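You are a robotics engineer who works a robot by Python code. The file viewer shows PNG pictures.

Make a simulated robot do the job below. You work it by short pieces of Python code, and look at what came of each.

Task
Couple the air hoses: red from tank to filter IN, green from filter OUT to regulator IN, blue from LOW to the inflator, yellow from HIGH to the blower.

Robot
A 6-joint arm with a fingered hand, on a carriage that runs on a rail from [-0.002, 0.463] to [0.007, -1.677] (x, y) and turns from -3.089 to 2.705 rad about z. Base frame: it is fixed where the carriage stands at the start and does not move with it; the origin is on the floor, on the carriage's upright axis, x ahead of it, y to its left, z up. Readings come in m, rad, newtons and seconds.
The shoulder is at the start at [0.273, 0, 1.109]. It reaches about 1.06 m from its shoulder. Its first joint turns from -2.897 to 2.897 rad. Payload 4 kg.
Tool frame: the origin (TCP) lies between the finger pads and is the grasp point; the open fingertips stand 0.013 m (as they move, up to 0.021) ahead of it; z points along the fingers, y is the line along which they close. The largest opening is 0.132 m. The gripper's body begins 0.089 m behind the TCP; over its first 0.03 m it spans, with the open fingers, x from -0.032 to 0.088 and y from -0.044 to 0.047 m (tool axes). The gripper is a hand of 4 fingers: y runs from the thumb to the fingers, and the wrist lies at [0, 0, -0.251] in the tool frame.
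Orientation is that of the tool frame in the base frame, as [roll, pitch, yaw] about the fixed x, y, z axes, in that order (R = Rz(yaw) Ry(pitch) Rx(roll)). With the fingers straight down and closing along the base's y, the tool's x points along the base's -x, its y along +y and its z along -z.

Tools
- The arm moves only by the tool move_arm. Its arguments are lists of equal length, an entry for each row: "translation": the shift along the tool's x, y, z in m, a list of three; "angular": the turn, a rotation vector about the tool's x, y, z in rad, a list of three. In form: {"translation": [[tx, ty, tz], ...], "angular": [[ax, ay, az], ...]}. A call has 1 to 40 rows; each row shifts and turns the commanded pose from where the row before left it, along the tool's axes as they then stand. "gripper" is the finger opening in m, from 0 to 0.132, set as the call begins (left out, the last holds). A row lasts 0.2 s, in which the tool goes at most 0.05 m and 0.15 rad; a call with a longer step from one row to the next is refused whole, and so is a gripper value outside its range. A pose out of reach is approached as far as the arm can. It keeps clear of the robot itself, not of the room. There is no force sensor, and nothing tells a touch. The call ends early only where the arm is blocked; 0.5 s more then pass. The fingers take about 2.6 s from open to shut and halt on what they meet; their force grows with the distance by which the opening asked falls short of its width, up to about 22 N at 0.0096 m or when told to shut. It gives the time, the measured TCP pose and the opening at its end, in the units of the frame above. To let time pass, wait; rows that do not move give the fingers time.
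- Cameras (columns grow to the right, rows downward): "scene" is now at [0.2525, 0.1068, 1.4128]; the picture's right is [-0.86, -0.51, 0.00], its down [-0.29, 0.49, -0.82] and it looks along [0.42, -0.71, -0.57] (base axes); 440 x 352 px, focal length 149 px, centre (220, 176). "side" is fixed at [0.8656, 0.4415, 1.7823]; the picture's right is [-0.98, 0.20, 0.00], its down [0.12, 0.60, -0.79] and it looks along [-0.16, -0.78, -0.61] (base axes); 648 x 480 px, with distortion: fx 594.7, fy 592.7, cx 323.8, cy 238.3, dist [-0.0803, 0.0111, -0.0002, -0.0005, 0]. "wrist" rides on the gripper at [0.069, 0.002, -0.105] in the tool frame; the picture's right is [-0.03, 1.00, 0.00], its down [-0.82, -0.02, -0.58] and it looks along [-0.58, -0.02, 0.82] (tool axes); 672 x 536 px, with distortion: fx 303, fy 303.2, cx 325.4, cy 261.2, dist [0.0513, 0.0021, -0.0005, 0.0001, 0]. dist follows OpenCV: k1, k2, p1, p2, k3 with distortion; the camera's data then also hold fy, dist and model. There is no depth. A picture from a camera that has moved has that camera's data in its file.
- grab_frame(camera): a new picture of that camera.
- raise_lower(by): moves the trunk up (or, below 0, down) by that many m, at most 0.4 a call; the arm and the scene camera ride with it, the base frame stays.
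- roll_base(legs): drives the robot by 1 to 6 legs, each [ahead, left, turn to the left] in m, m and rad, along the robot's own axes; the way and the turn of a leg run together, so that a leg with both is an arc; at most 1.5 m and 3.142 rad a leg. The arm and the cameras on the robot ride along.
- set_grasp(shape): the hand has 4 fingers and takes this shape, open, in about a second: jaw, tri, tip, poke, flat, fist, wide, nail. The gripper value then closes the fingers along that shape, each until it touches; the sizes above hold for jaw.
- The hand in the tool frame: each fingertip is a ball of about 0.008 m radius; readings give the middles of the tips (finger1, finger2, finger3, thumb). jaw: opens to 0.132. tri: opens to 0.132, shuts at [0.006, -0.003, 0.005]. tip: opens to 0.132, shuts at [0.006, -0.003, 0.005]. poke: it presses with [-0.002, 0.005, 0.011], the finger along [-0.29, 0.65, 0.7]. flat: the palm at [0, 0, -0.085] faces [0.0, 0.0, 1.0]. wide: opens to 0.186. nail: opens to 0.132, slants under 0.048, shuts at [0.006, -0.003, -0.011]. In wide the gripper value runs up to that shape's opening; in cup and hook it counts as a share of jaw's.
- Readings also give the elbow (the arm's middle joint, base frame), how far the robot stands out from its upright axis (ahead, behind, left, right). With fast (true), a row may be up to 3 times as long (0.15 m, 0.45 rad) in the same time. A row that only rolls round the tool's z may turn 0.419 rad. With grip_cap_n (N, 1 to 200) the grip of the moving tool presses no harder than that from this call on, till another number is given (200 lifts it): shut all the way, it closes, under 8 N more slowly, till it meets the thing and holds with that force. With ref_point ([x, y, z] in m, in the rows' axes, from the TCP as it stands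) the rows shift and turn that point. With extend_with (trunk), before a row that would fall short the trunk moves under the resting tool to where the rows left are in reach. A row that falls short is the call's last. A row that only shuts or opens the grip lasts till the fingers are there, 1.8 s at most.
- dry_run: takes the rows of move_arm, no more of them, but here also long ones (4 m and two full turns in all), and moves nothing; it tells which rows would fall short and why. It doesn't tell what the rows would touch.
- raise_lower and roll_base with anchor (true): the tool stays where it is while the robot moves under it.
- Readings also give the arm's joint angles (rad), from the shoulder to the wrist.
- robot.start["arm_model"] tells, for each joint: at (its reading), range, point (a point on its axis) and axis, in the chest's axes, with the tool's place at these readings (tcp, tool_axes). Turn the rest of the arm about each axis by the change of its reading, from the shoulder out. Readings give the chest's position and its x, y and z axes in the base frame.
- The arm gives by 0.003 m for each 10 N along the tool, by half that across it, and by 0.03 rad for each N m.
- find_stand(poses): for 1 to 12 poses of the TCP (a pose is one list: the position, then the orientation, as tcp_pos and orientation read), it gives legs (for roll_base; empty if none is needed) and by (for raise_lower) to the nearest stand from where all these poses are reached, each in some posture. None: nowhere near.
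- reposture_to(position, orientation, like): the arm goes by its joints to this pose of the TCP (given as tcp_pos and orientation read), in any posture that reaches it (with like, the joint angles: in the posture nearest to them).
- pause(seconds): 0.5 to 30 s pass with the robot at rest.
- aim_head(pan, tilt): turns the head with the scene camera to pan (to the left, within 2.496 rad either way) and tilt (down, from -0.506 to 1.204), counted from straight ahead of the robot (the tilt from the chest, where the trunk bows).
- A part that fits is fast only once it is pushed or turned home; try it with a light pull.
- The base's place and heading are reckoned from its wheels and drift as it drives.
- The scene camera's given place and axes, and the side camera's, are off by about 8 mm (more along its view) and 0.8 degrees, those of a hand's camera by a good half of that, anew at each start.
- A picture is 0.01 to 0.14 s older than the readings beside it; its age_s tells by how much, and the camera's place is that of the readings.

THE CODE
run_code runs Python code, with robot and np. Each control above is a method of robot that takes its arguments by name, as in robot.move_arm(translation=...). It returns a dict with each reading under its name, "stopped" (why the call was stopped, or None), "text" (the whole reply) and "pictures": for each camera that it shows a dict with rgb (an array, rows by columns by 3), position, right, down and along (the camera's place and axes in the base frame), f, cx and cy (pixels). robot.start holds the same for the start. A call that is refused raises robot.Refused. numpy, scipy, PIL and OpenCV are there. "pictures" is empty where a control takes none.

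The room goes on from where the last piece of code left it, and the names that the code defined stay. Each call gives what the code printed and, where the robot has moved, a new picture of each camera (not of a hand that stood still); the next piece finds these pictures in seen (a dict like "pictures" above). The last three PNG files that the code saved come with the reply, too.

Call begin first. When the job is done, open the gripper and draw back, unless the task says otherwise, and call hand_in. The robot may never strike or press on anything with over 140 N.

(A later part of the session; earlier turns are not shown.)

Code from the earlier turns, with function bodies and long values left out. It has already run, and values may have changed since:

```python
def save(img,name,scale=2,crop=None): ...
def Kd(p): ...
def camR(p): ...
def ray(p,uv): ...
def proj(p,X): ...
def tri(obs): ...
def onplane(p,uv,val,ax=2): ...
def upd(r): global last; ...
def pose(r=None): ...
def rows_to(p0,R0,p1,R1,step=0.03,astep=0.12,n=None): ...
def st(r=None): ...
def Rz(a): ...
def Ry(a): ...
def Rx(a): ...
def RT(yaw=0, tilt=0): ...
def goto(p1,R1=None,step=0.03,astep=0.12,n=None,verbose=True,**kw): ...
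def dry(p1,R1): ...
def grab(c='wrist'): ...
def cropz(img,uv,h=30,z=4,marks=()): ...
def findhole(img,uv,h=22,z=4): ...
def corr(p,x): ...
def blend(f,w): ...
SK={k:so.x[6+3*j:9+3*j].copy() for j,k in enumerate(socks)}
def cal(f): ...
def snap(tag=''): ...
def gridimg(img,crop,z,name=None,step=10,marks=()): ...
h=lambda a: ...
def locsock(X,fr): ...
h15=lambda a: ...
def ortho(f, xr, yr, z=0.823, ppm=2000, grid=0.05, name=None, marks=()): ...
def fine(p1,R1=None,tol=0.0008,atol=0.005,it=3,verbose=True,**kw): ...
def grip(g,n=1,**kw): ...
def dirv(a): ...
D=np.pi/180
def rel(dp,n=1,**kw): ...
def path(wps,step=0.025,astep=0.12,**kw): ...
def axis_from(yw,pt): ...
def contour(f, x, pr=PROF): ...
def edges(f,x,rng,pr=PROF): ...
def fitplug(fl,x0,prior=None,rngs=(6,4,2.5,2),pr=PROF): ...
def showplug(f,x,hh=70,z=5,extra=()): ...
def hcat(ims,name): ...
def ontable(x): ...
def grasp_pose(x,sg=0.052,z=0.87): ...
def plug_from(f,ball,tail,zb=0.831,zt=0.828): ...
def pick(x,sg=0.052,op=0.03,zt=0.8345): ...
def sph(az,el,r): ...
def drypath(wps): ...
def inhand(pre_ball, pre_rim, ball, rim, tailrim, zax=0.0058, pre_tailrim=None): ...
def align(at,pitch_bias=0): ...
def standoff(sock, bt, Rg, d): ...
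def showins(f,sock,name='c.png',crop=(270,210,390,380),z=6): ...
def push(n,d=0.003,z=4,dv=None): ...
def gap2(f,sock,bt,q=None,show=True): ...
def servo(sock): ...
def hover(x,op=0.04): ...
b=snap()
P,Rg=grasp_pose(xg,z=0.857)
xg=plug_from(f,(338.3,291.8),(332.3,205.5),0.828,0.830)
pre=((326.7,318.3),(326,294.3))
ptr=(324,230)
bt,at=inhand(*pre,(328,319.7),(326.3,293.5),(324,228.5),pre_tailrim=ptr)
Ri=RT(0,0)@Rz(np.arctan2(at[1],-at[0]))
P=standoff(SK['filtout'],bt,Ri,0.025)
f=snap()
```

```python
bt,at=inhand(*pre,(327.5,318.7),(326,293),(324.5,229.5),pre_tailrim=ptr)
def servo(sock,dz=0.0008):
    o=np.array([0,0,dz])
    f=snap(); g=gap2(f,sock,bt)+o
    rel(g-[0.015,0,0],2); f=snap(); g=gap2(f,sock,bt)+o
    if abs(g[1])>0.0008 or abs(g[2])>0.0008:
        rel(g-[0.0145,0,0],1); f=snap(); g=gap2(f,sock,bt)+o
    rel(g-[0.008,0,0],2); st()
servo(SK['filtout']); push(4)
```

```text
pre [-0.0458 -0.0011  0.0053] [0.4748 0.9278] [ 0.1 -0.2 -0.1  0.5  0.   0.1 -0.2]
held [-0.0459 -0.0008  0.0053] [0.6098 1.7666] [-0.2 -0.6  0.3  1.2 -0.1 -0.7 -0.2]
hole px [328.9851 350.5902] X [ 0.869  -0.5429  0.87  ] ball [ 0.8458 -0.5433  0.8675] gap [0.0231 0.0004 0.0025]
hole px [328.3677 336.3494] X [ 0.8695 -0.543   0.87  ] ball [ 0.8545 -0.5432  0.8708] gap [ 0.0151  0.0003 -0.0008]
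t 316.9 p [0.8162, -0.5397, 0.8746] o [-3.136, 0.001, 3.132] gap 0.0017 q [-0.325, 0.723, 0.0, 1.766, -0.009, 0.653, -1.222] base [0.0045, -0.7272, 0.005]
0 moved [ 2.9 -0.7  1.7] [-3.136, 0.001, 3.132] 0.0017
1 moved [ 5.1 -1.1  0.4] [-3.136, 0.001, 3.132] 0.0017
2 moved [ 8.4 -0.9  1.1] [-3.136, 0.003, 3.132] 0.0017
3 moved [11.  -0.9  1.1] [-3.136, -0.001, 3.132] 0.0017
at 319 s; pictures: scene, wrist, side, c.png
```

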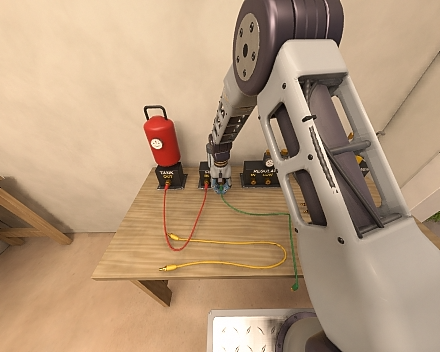

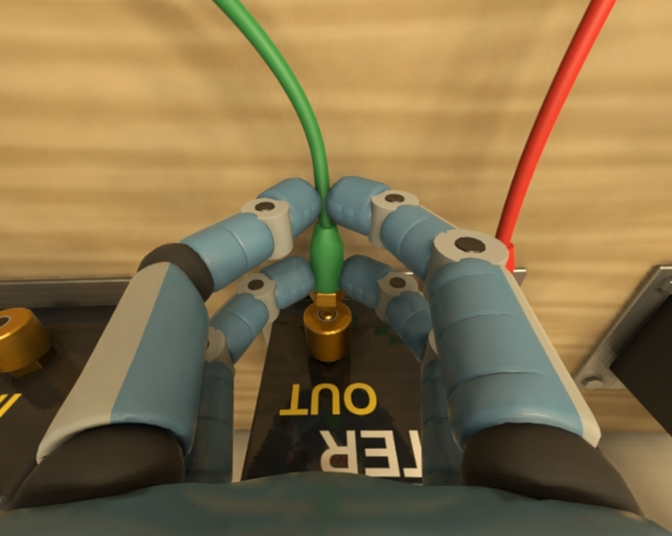

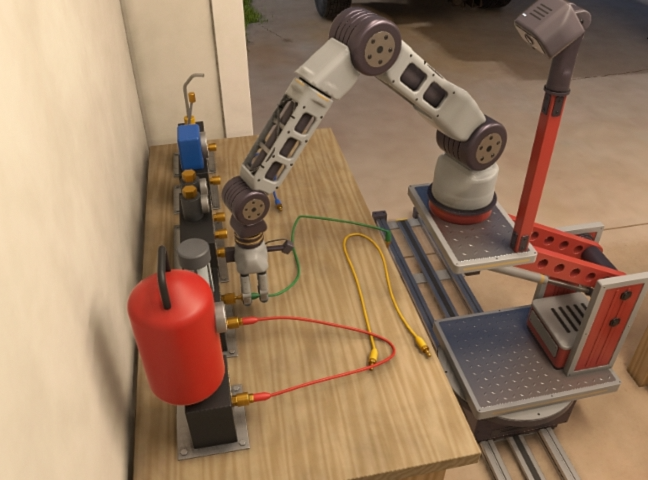

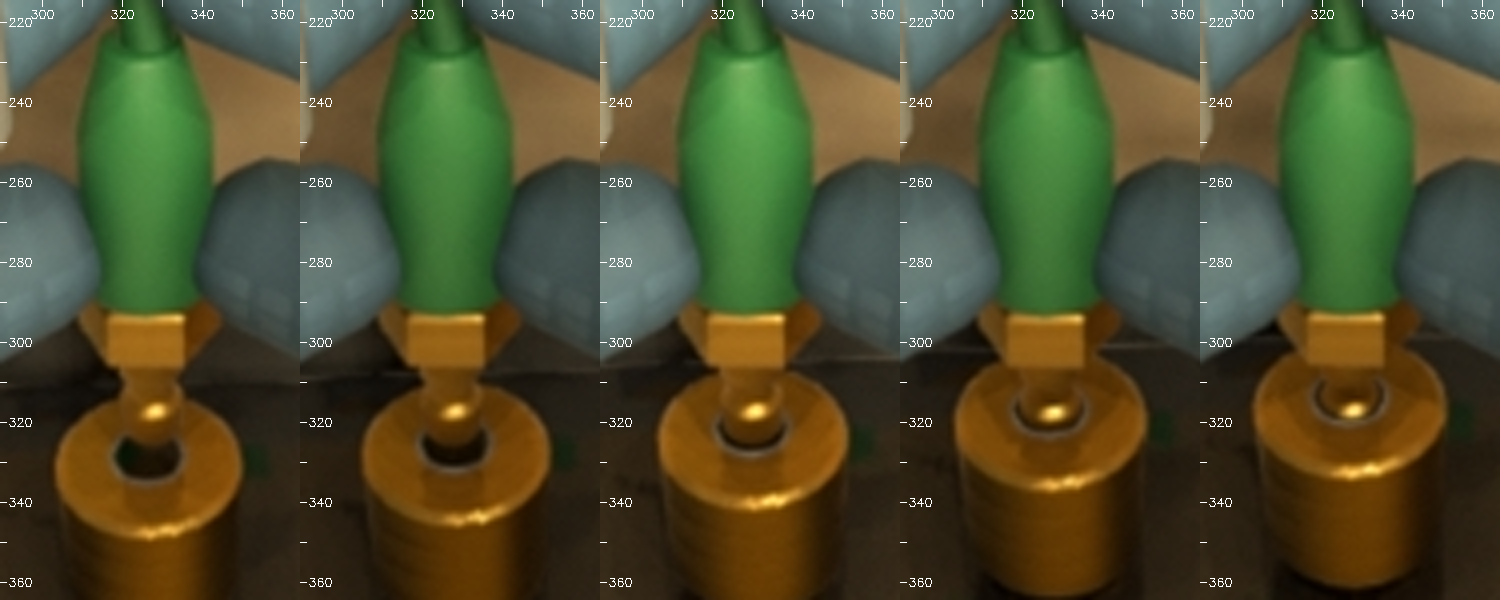

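```python
push(5,0.0038,z=3); st()
```

```text
0 moved [4.2 0.3 0.2] [-3.136, 0.001, 3.132] 0.0017
1 moved [ 6.6  0.6 -0.5] [-3.133, -0.001, 3.132] 0.0017
2 moved [ 7.3 -0.2 -0.1] [-3.134, -0.002, 3.131] 0.0017
3 moved [12.1  0.6 -0.1] [-3.134, -0.002, 3.131] 0.0018
4 moved [12.9 -0.4 -1.3] [-3.135, -0.008, 3.132] 0.0018
t 322.1 p [0.8401, -0.541, 0.8744] o [-3.135, -0.008, 3.132] gap 0.0018 q [-0.309, 0.764, 0.0, 1.674, -0.007, 0.714, -1.243] base [0.0045, -0.7272, 0.007]
at 322 s; pictures: scene, wrist, side, c.png
```

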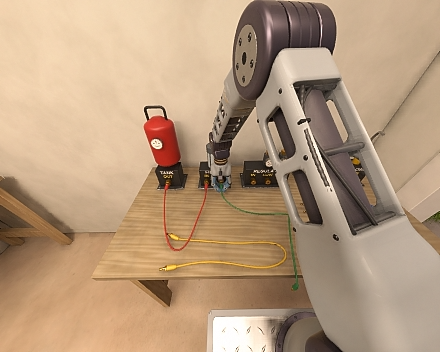

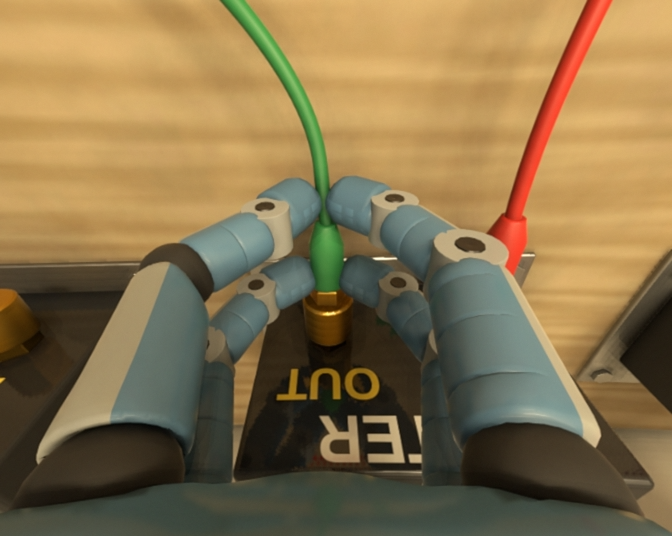

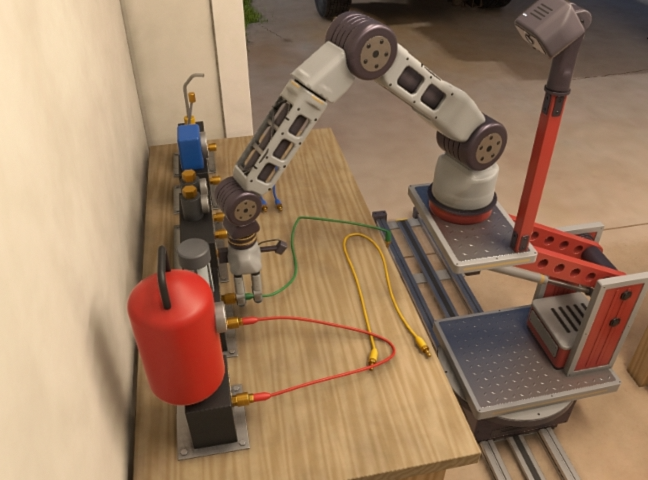

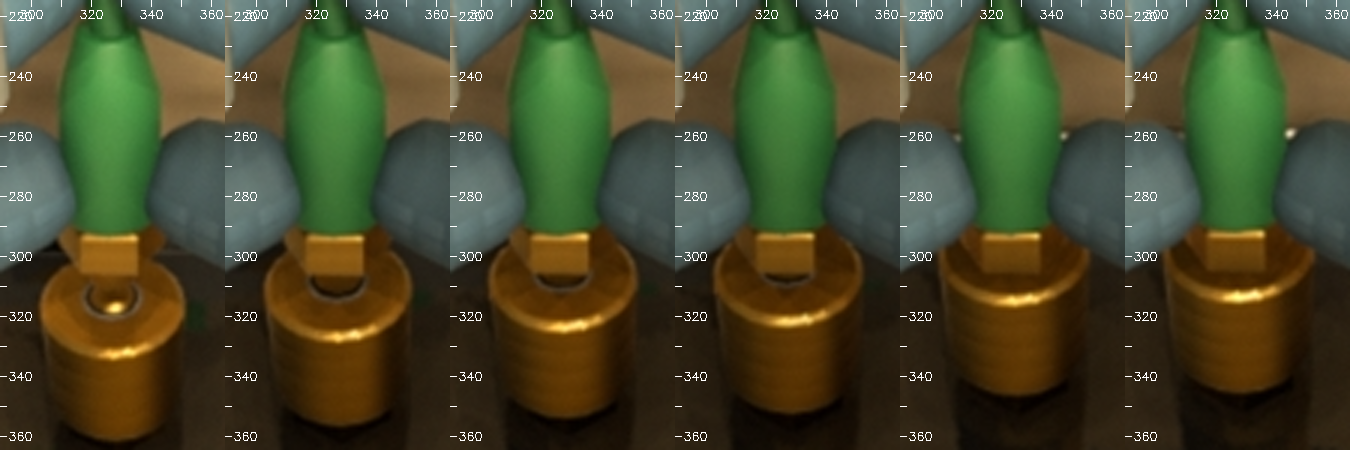

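```python
rel([0.002,0,0]); push(4,-0.004); st()
```

```text
0 moved [-0.4 -0.2  0.1] [-3.134, -0.006, 3.133] 0.0018
1 moved [-0.8  0.   1.8] [-3.136, -0.003, 3.133] 0.0018
2 moved [-1.3  0.   2. ] [-3.136, 0.004, 3.128] 0.0017
3 moved [-1.8 -0.3  2.4] [-3.138, 0.005, 3.127] 0.0018
t 324.9 p [0.8384, -0.5412, 0.8769] o [-3.138, 0.005, 3.127] gap 0.0018 q [-0.312, 0.75, 0.0, 1.698, -0.009, 0.686, -1.23] base [0.0046, -0.7272, 0.005]
at 325 s; pictures: scene, wrist, side, c.png
```

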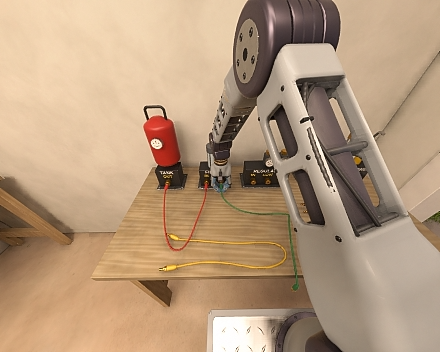

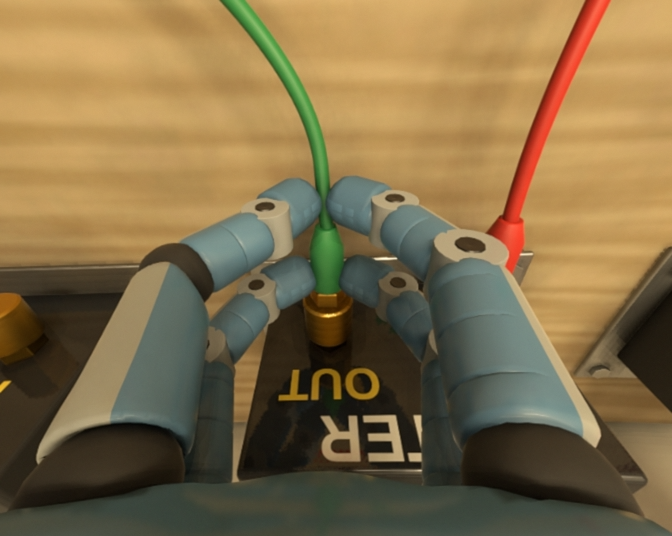

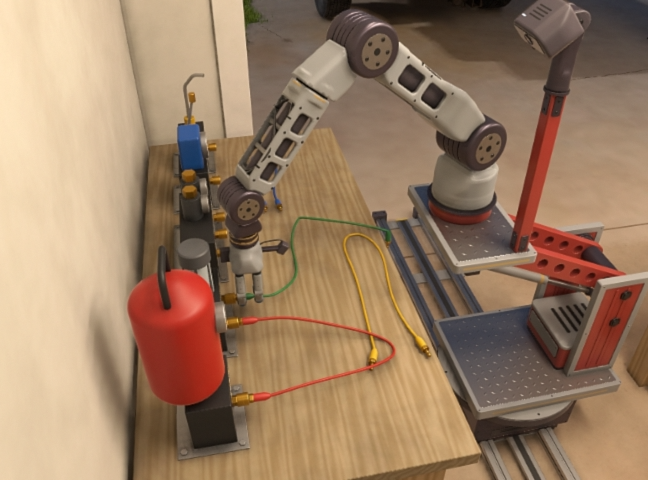

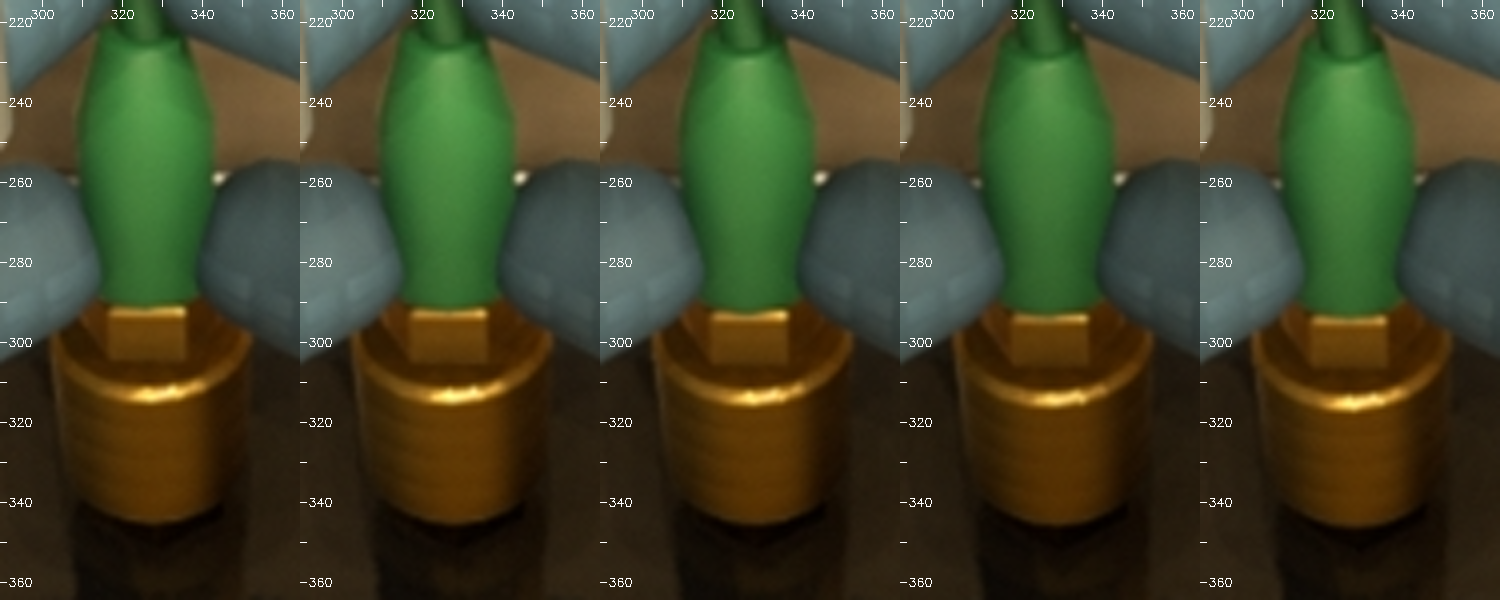

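```python
rel([0.005,0,0]); grip(0.034); rel([-0.015,0,0.06],4); goto([0.72,-0.65,1.0],RT(0)); grip(0.132)
goto([0.60,-0.76,1.05],RT(0,-0.25)); k1=snap(); goto([0.60,-0.90,1.05],RT(0,-0.25)); k2=snap()
hcat([gridimg(k['rgb'],(130,0,530,330),2,step=20) for k in (k1,k2)],'c.png')
ortho(k1,(0.42,0.90),(-1.0,-0.5),z=0.825,ppm=1800,name='o.png');
```

```text
gap 0.0366 [[0.0181, 0.026, 0.0049], [-0.0178, 0.0259, 0.0052], [-0.0181, -0.0259, 0.0048], [0.0177, -0.0255, 0.0045]]
err [ 0.0009  0.0006 -0.0009] [-0.0006 -0.005  -0.0016]
t 329.2 p [0.7209, -0.6494, 0.9991] o [-3.141, 0.005, 3.14] gap 0.0357 q [-0.162, 0.305, 0.0, 2.094, -0.003, 0.737, -1.4] base [0.0046, -0.7272, 0.007]
gap 0.131 [[0.0183, 0.0736, 0.0048], [-0.0185, 0.0741, 0.0045], [-0.0183, -0.074, 0.0056], [0.0177, -0.0738, 0.0049]]
err [-0.0008  0.0013  0.0017] [0.0083 0.001  0.0055]
t 332.8 p [0.5992, -0.7587, 1.0517] o [3.133, -0.251, -3.134] gap 0.131 q [0.101, 0.115, 0.0, 2.217, -0.019, 1.061, -1.66] base [0.0046, -0.7272, 0.007]
err [ 0.001  -0.0046  0.0008] [-0.0035  0.003   0.0015]
t 334.3 p [0.601, -0.9046, 1.0508] o [-3.138, -0.253, -3.141] gap 0.131 q [0.438, 0.197, 0.0, 2.114, -0.124, 1.063, -1.932] base [0.0046, -0.7272, 0.007]
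at 334 s; pictures: scene, wrist, side, c.png, o.png
```

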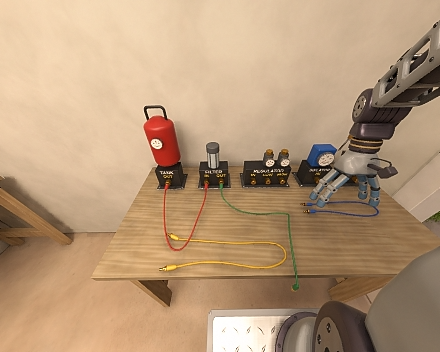

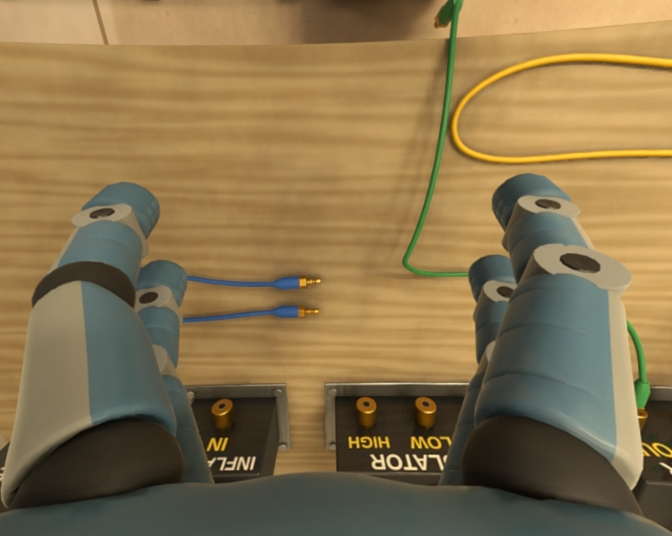

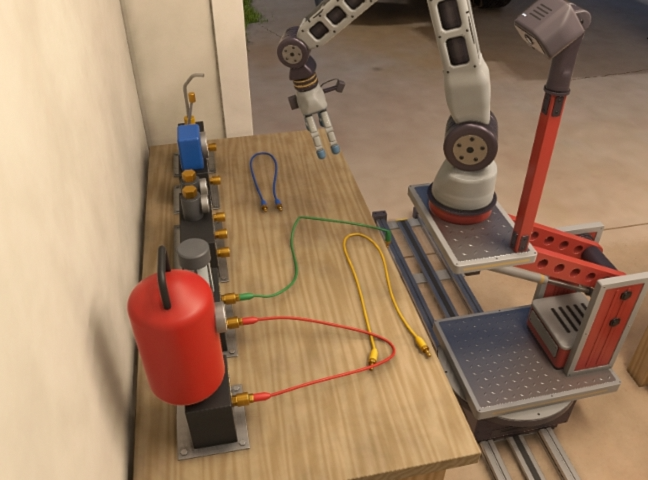

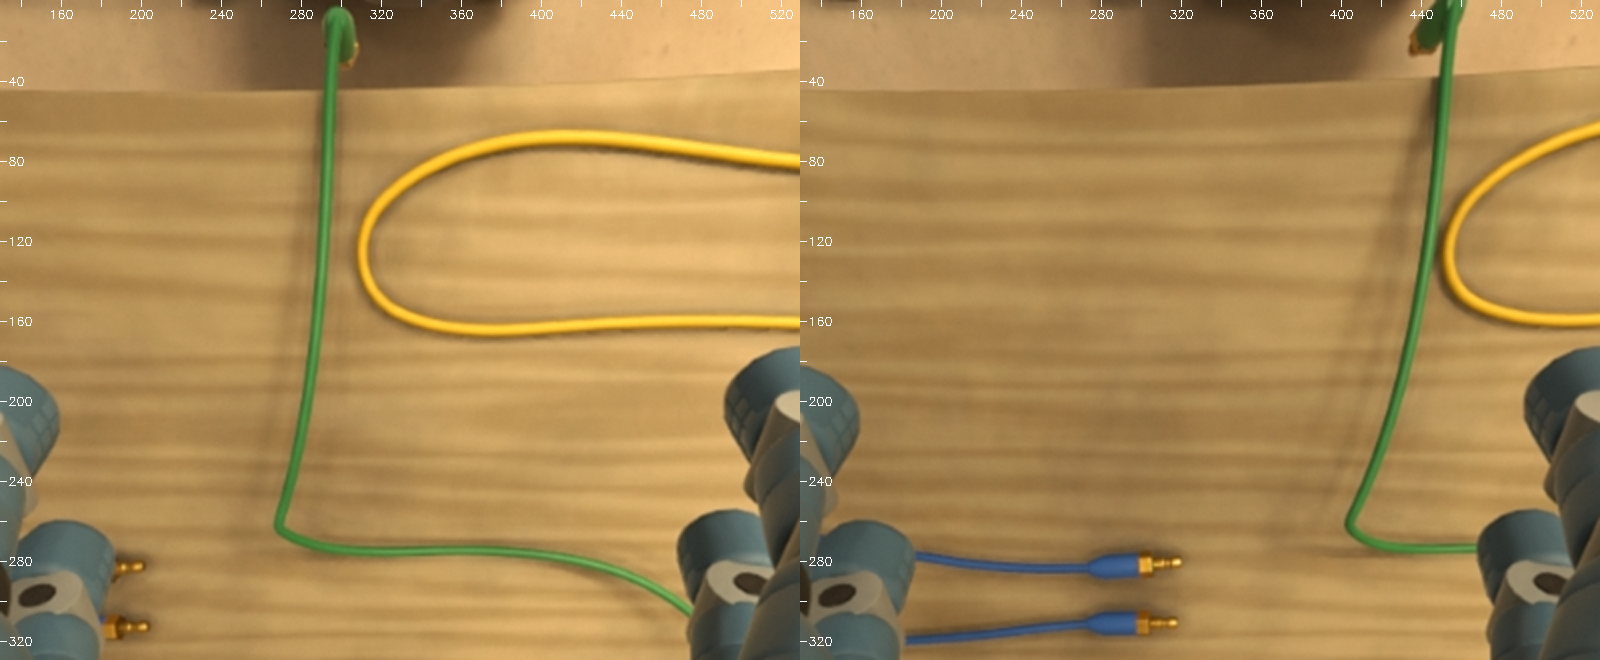

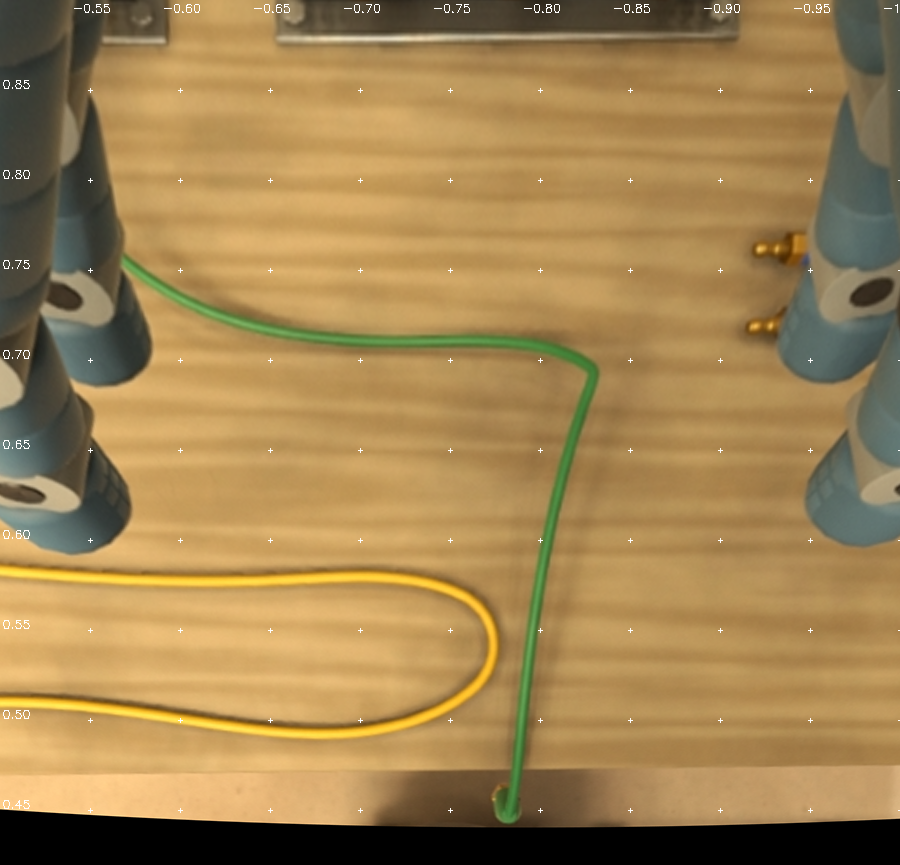

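```python
def hosemask(img,col):
    r,g,b=[img[...,k].astype(int) for k in range(3)]
    if col=='g': return (g>r+10)&(g>b+20)
    if col=='b': return (b>r+30)&(b>g+25)
m1=hosemask(k1['rgb'],'g');m2=hosemask(k2['rgb'],'g')
for v in range(20,262,20):
    u1=np.where(m1[v,200:340])[0].mean()+200
    best=min([(tri([(k1,(u1,v)),(k2,(np.where(m2[w,380:475])[0].mean()+380,w))])[1].sum(),w) for w in range(max(0,v-8),min(264,v+8))])
    w=best[1]; print(v,tri([(k1,(u1,v)),(k2,(np.where(m2[w,380:475])[0].mean()+380,w))])[0])
print('edge',onplane(k1,(294,44),0.821))
```

```text
20 [ 0.4464 -0.7832  0.7961]
40 [ 0.4692 -0.7865  0.8237]
60 [ 0.4857 -0.7878  0.8295]
80 [ 0.5024 -0.7887  0.8353]
100 [ 0.5198 -0.79    0.8413]
120 [ 0.5369 -0.7915  0.846 ]
140 [ 0.5548 -0.7936  0.8499]
160 [ 0.5728 -0.7957  0.8535]
180 [ 0.5913 -0.7989  0.8571]
200 [ 0.6108 -0.8027  0.8609]
220 [ 0.6307 -0.8073  0.8634]
240 [ 0.6516 -0.8132  0.8648]
260 [ 0.6739 -0.821   0.8663]
edge [ 0.4714 -0.7878  0.821 ]
at 334 s; pictures: none, as the robot has not moved
```

```python
goto([0.62,-0.90,1.12],RT(0))
r=upd(robot.roll_base(legs=[[0,0.12,0]])); st()
r=upd(robot.raise_lower(by=-0.12)); print(r['text'])
```

```text
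err [0.0002 0.0017 0.    ] [-0.0046  0.002   0.0006]
t 335.3 p [0.6202, -0.8983, 1.12] o [-3.137, -0.002, -3.141] gap 0.131 q [0.471, 0.007, 0.0, 2.112, -0.005, 1.021, -2.037] base [0.0046, -0.7272, 0.005]
t 336.7 p [0.6191, -0.7789, 1.1192] o [-3.138, -0.002, -3.139] gap 0.131 q [0.471, 0.009, 0.0, 2.112, -0.005, 1.021, -2.037] base [0.001, -0.6061, 0.004]
clock: 338.7
tcp_pos: [0.6181, -0.7781, 1.0001]
orientation: [-3.138, -0.002, -3.139]
finger_gap: 0.131
shape: jaw
fingertips: [[0.0183, 0.0736, 0.0048], [-0.0185, 0.0741, 0.0045], [-0.0183, -0.074, 0.0056], [0.0177, -0.0738, 0.0049]]
joint angles: [0.522, -0.068, 0.0, 2.196, -0.005, 1.014, -2.087]
elbow: [0.3251, -0.6095, 1.4164]
trunk travel left (down, up): [-0.305, 0.323]
robot x, y, heading: [-0.0006, -0.6042, 0.013]
stands out: [0.676, 0.3, 1.299, 1.301]
chest position: [0.3137, -0.604, 0.9898]
chest axes: [[1.0, 0.0062, 0.0], [-0.0062, 1.0, 0.0], [0.0, 0.0, 1.0]]
head pan, tilt: [0.0, 0.698]
at 339 s; pictures: scene, wrist, side
```

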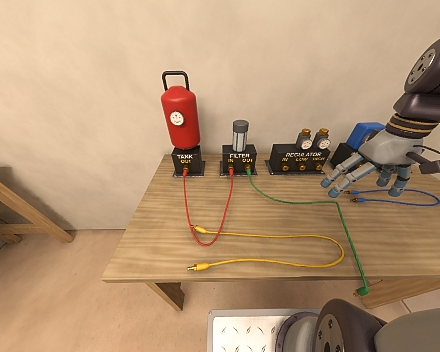

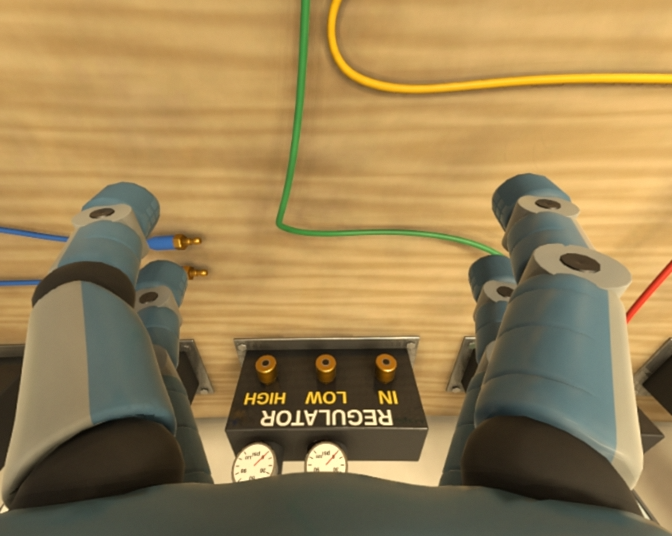

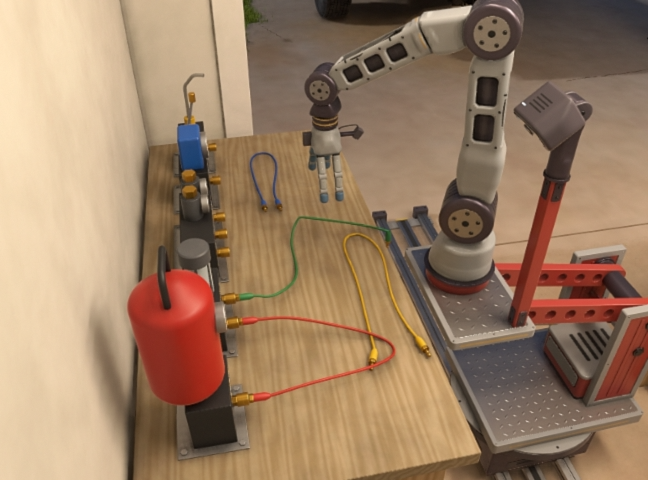

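```python
Rh=RT(175*D,-12*D); Hp=np.array([0.555,-0.7936,0.850])
Ph=Hp-Rh@np.array([0,0,0.005])
grip(0.035)
wps=[([0.60,-0.79,0.97],RT(-90*D)),(Ph+[0,0,0.08],Rh),(Ph+[0,0,0.035],Rh)]
drypath(wps+[(Ph,Rh)])
path(wps); fine(Ph+[0,0,0.035],Rh,it=1); f=snap()
pts=[[0.5024,-0.7887,0.8353],[0.5369,-0.7915,0.846],[0.5548,-0.7936,0.8499],[0.5728,-0.7957,0.8535],[0.6108,-0.8027,0.8609]]
gridimg(f['rgb'],(200,50,460,400),3,'c.png',marks=proj(f,pts));
```

```text
gap 0.0349 [[0.0181, 0.0231, 0.0049], [-0.0181, 0.0229, 0.0054], [-0.0183, -0.0229, 0.0048], [0.0186, -0.025, 0.0047]]
25 would fall short: row 24, 25 (row 24: joint 3 at its end (1 is at the shoulder); short by 0.01 m and 0.0 rad; the last pose is in reach with the trunk moved by -0.1 m; with extend_with the robot looks for a place from which the rows are in reach)
fingertips at the last pose, as now bent (base frame): [[0.571, -0.819, 0.854], [0.536, -0.815, 0.846], [0.54, -0.77, 0.846], [0.575, -0.771, 0.854]]
err [ 0.0019 -0.0008  0.0122] [ 0.0005 -0.0006 -0.0006]
t 348.3 p [0.5559, -0.7943, 0.9021] o [-3.141, -0.21, -0.088] gap 0.036 q [0.784, -0.094, 0.0, 2.56, 0.267, 0.531, 0.663] base [-0.0006, -0.6042, 0.013]
err [ 0.0019 -0.0013  0.0075] [ 0.0022  0.0073 -0.0024]
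t 349.3 p [0.5559, -0.7948, 0.8974] o [-3.14, -0.202, -0.09] gap 0.036 q [0.78, -0.079, 0.0, 2.56, 0.258, 0.52, 0.668] base [-0.0006, -0.6042, 0.013]
at 349 s; pictures: scene, wrist, side, c.png
```

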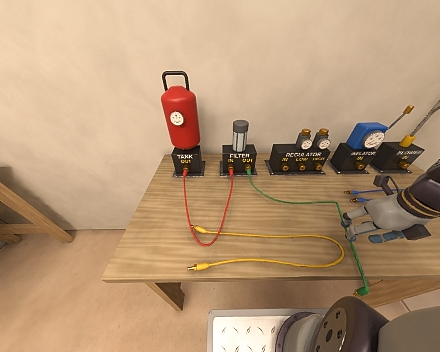

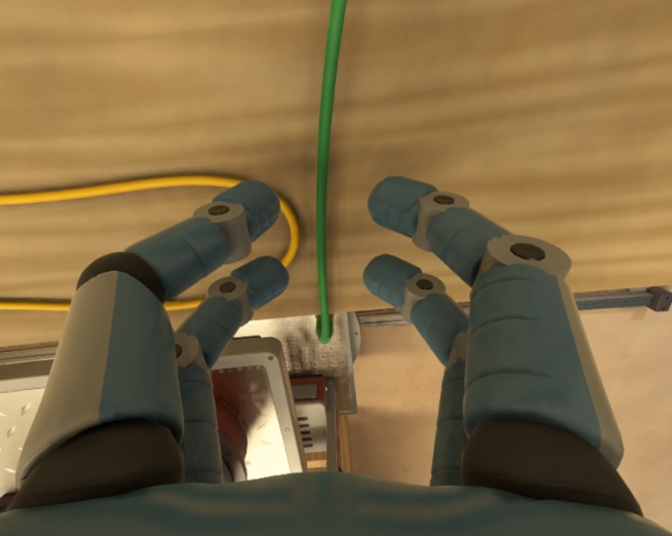

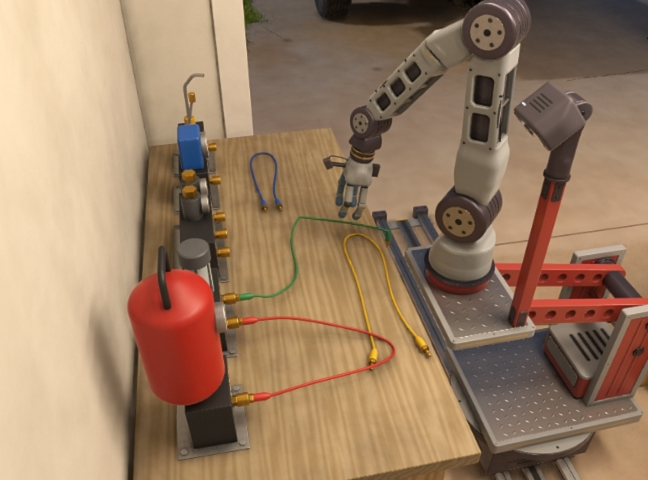

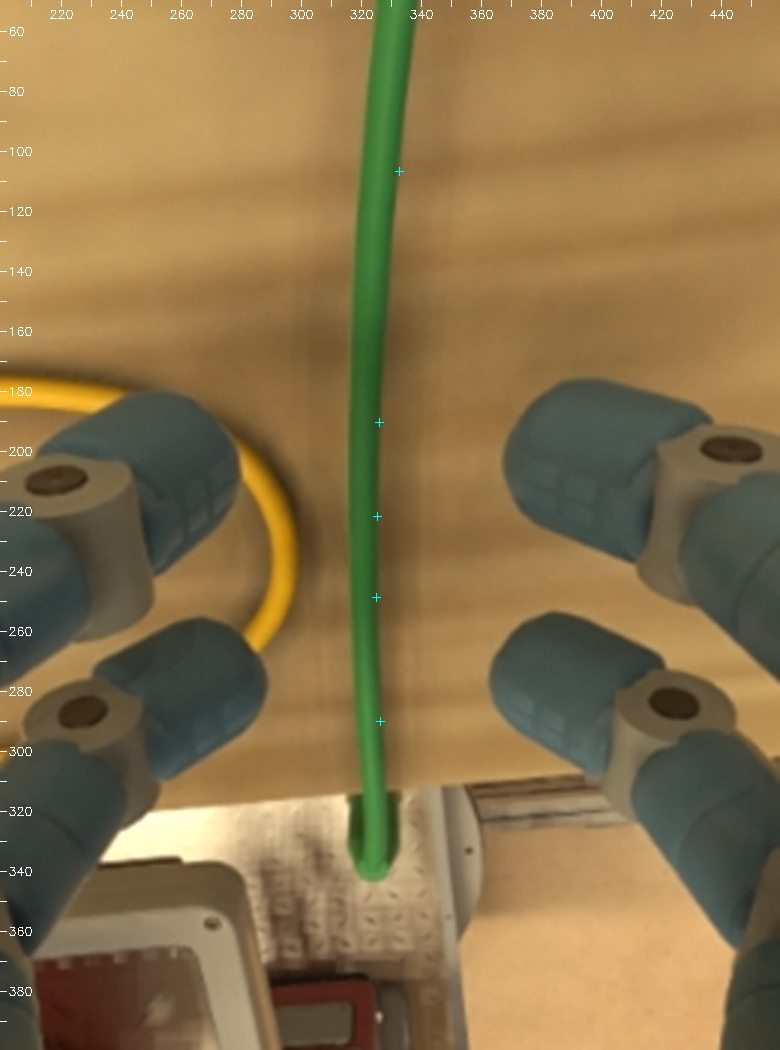

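```python
r=upd(robot.roll_base(legs=[[0,0.08,0]],anchor=True)); st()
f=snap(); u=np.where(hosemask(f['rgb'],'g')[220,290:350])[0].mean()+290
Hq=onplane(f,(u,220),0.850); print(Hq)
Ph=np.array([0.555,Hq[1]-(0.555-Hq[0])*0.1,0.850])-Rh@np.array([0,0,0.004])
fine(Ph,Rh,step=0.012,it=2); a=snap(); grip(0.0); grip(0.0); b=snap()
hcat([gridimg(f['rgb'],(240,120,420,400),3) for f in (a,b)],'c.png')
```

```text
t 351.4 p [0.5553, -0.7951, 0.8974] o [-3.137, -0.198, -0.089] gap 0.036 q [0.956, 0.054, 0.0, 2.41, 0.29, 0.569, 0.475] base [-0.0005, -0.5232, 0.001]
[ 0.5546 -0.7916  0.85  ]
err [-0.0019  0.0005 -0.0009] [-0.0035 -0.0003  0.0005]
t 354.9 p [0.5523, -0.7911, 0.853] o [3.138, -0.21, -0.086] gap 0.036 q [0.956, 0.141, 0.0, 2.475, 0.396, 0.414, 0.353] base [-0.0005, -0.5236, 0.001]
gap 0.0001 [[0.0185, 0.0111, 0.007], [-0.0182, 0.0097, 0.0079], [-0.0176, -0.0097, 0.0065], [0.0181, -0.0083, 0.0065]]
gap 0.0001 [[0.0177, 0.0101, 0.006], [-0.0182, 0.0097, 0.0079], [-0.0182, -0.0072, 0.007], [0.0184, -0.0075, 0.0066]]
at 357 s; pictures: scene, wrist, side, c.png
```

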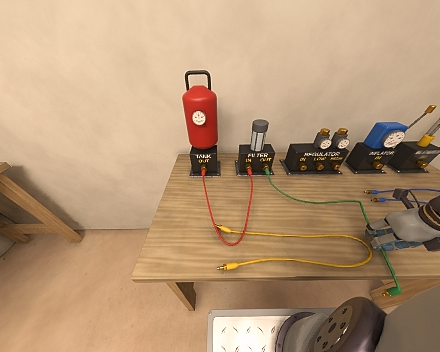

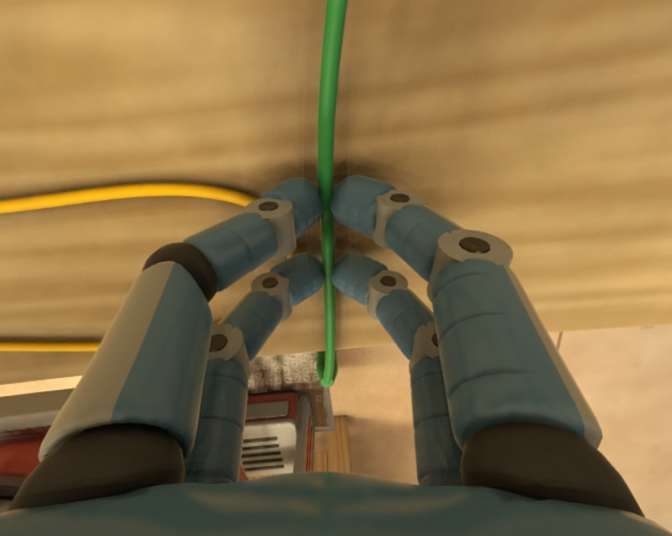

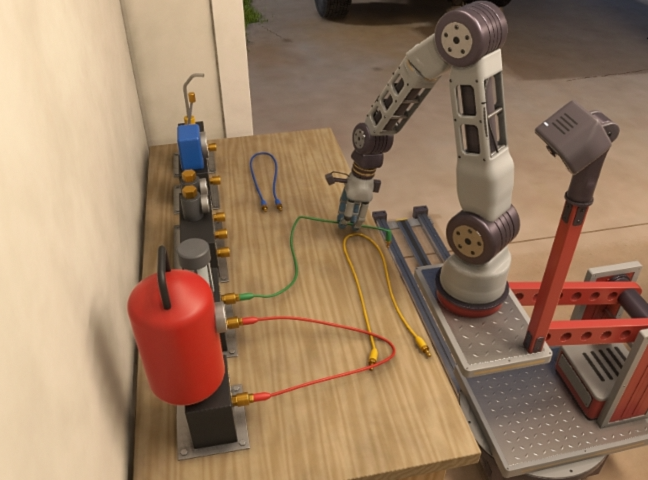

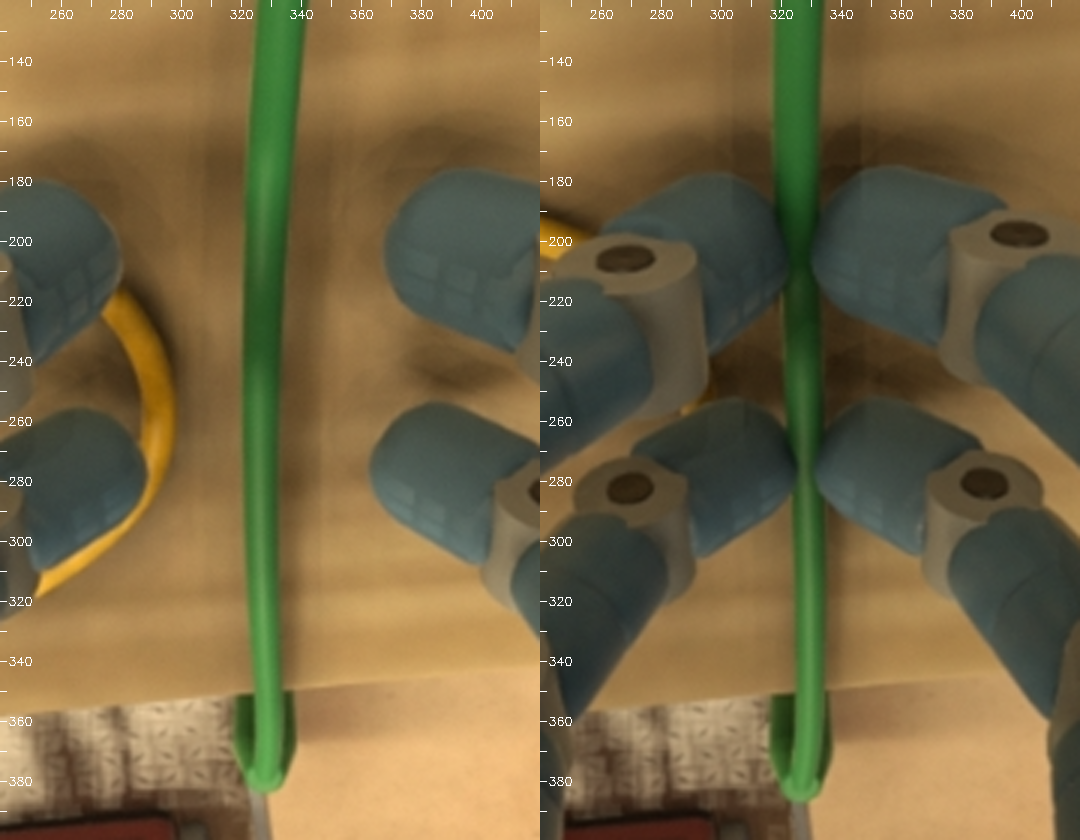

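```python
path([([0.555,-0.795,0.93],RT(175*D,0))],step=0.012,astep=0.05); a=grab('side')
path([([0.56,-0.87,0.935],RT(205*D,0)),([0.60,-0.94,0.93],RT(240*D,0))],step=0.015,astep=0.07)
gridimg(a['rgb'],(260,120,440,300),4,'c.png');
```

```text
err [ 0.0008 -0.0016  0.0028] [ 0.0025 -0.0012 -0.0037]
t 360.2 p [0.5558, -0.7966, 0.9328] o [-3.139, -0.001, -0.091] gap 0.0001 q [0.853, 0.056, 0.0, 2.269, 0.003, 0.819, 0.812] base [-0.0005, -0.5236, 0.001]
err [-0.0019  0.0005 -0.0027] [0.004  0.003  0.0008]
t 364.1 p [0.5981, -0.9395, 0.9273] o [-3.137, -0.002, 1.048] gap 0.0001 q [0.976, 0.349, 0.0, 1.876, 0.0, 0.922, -0.445] base [-0.0005, -0.5235, 0.001]
at 364 s; pictures: scene, wrist, side, c.png
```

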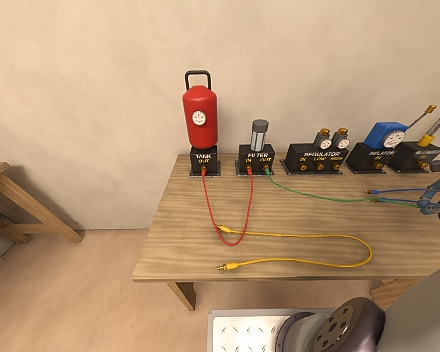

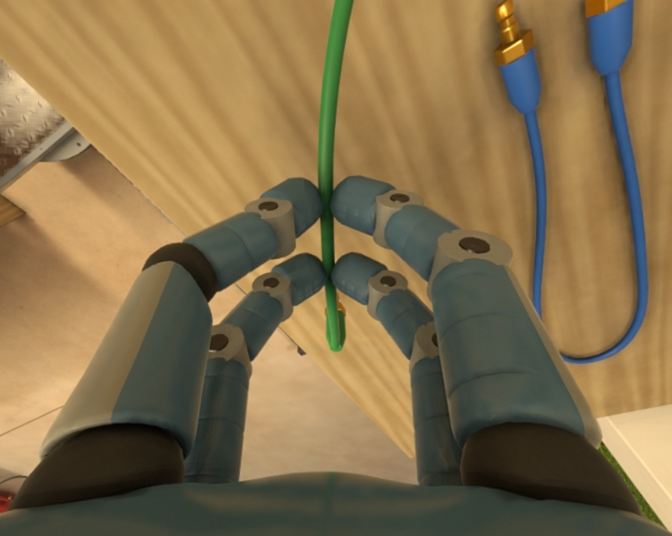

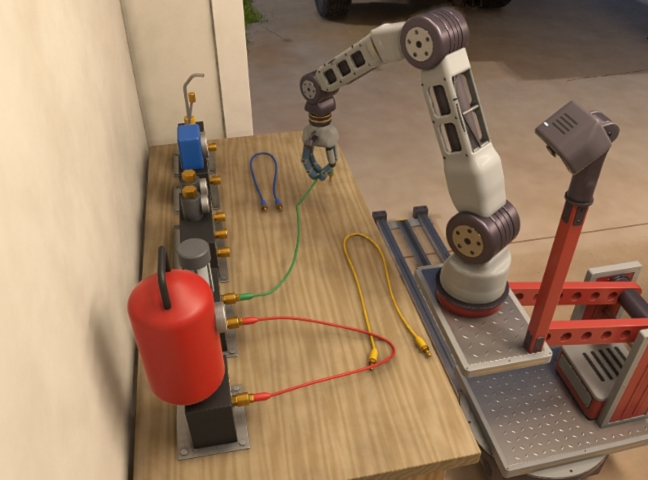

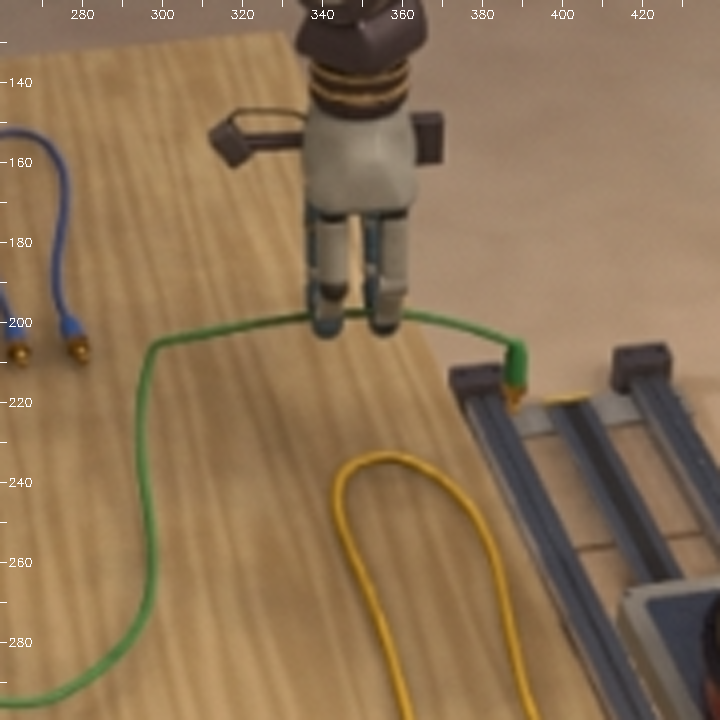

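```python
path([([0.615,-0.955,0.925],RT(262*D,0))],step=0.015,astep=0.07)
d=dirv(262*D); p0=np.array([0.615,-0.955,0.0]); ims=[]
for back,z in [(0,0.905),(0.02,0.897),(0.04,0.882),(0.055,0.862)]:
    goto(p0-back*d+[0,0,z],RT(262*D),step=0.007,verbose=False); ims.append(gridimg(snap()['rgb'],(270,250,390,420),3))
hcat(ims,'c.png'); st()
```

```text
err [0.0021 0.0008 0.0003] [-0.0037 -0.0051  0.0028]
t 367.2 p [0.6171, -0.9542, 0.9253] o [3.136, 0.003, 1.434] gap 0.0001 q [0.963, 0.393, 0.0, 1.812, 0.003, 0.932, -0.822] base [-0.0005, -0.5236, 0.001]
t 371.8 p [0.6225, -0.9007, 0.8622] o [-3.139, -0.001, 1.432] gap 0.0001 q [0.89, 0.408, 0.0, 1.99, -0.002, 0.747, -0.742] base [-0.0005, -0.5236, 0.001]
at 372 s; pictures: scene, wrist, side, c.png
```

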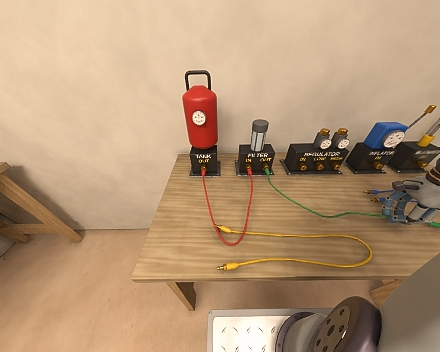

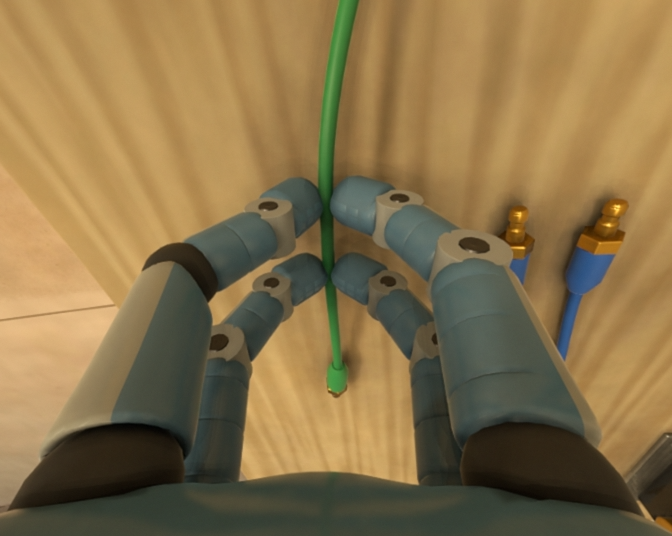

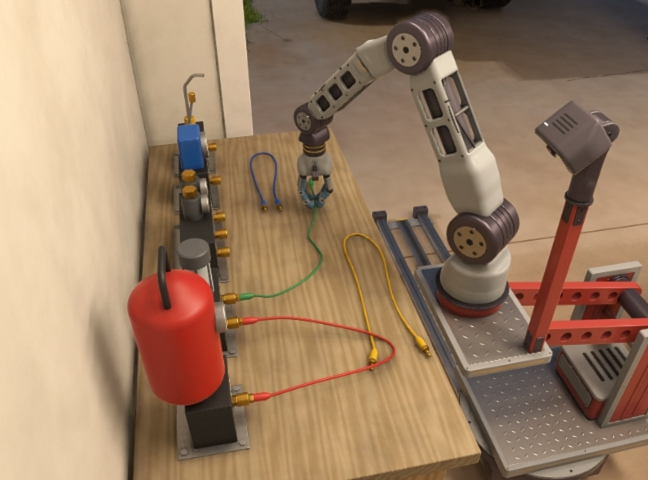

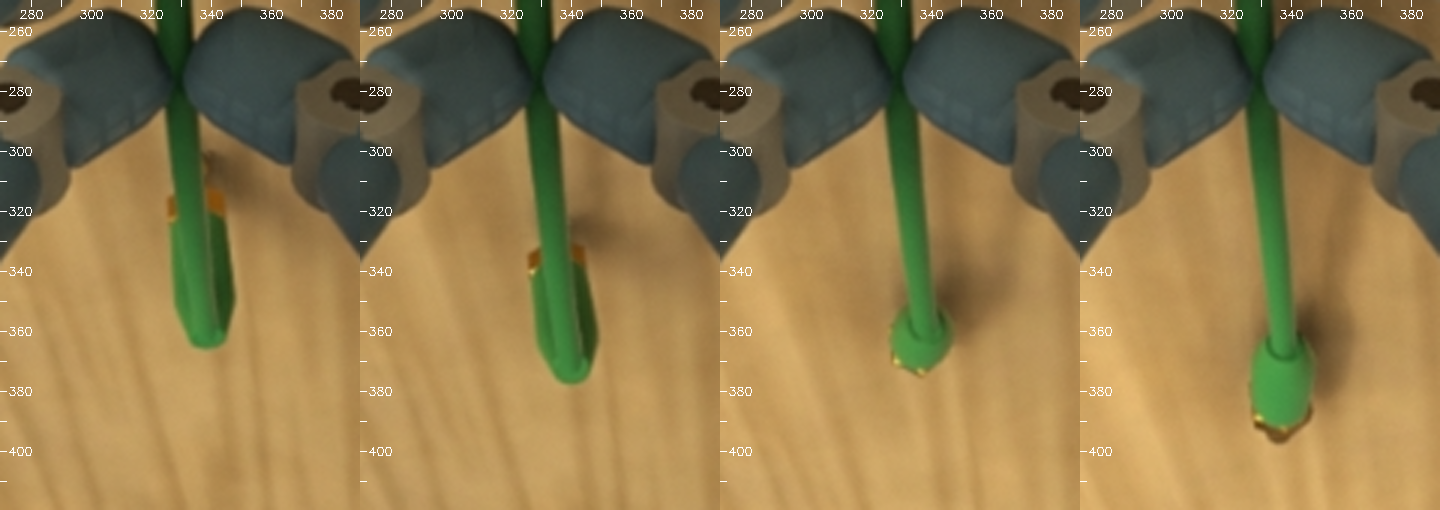

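```python
goto(p0-0.062*d+[0,0,0.838],RT(262*D),step=0.007); grip(0.04); rel([0,0,0.07],4)
goto([0.61,-0.98,0.92],RT(262*D)); f=snap(); gridimg(f['rgb'],(200,50,450,350),3,'c.png');
```

```text
err [-0.0006 -0.0006 -0.0004] [ 0.0022 -0.006  -0.0012]
t 373.2 p [0.623, -0.8942, 0.8376] o [3.136, -0.003, 1.43] gap 0.0001 q [0.883, 0.435, 0.0, 2.028, 0.009, 0.677, -0.744] base [-0.0005, -0.5236, 0.001]
gap 0.0408 [[0.0173, 0.0281, 0.004], [-0.0176, 0.0283, 0.0049], [-0.0183, -0.0294, 0.0052], [0.0191, -0.0278, 0.005]]
err [-0.0003 -0.0002  0.0004] [-0.0015  0.0038  0.0008]
t 376.6 p [0.6097, -0.9802, 0.9204] o [-3.138, 0.002, 1.432] gap 0.0396 q [1.0, 0.436, 0.0, 1.756, -0.003, 0.951, -0.852] base [-0.0005, -0.5235, 0.001]
at 377 s; pictures: scene, wrist, side, c.png
```

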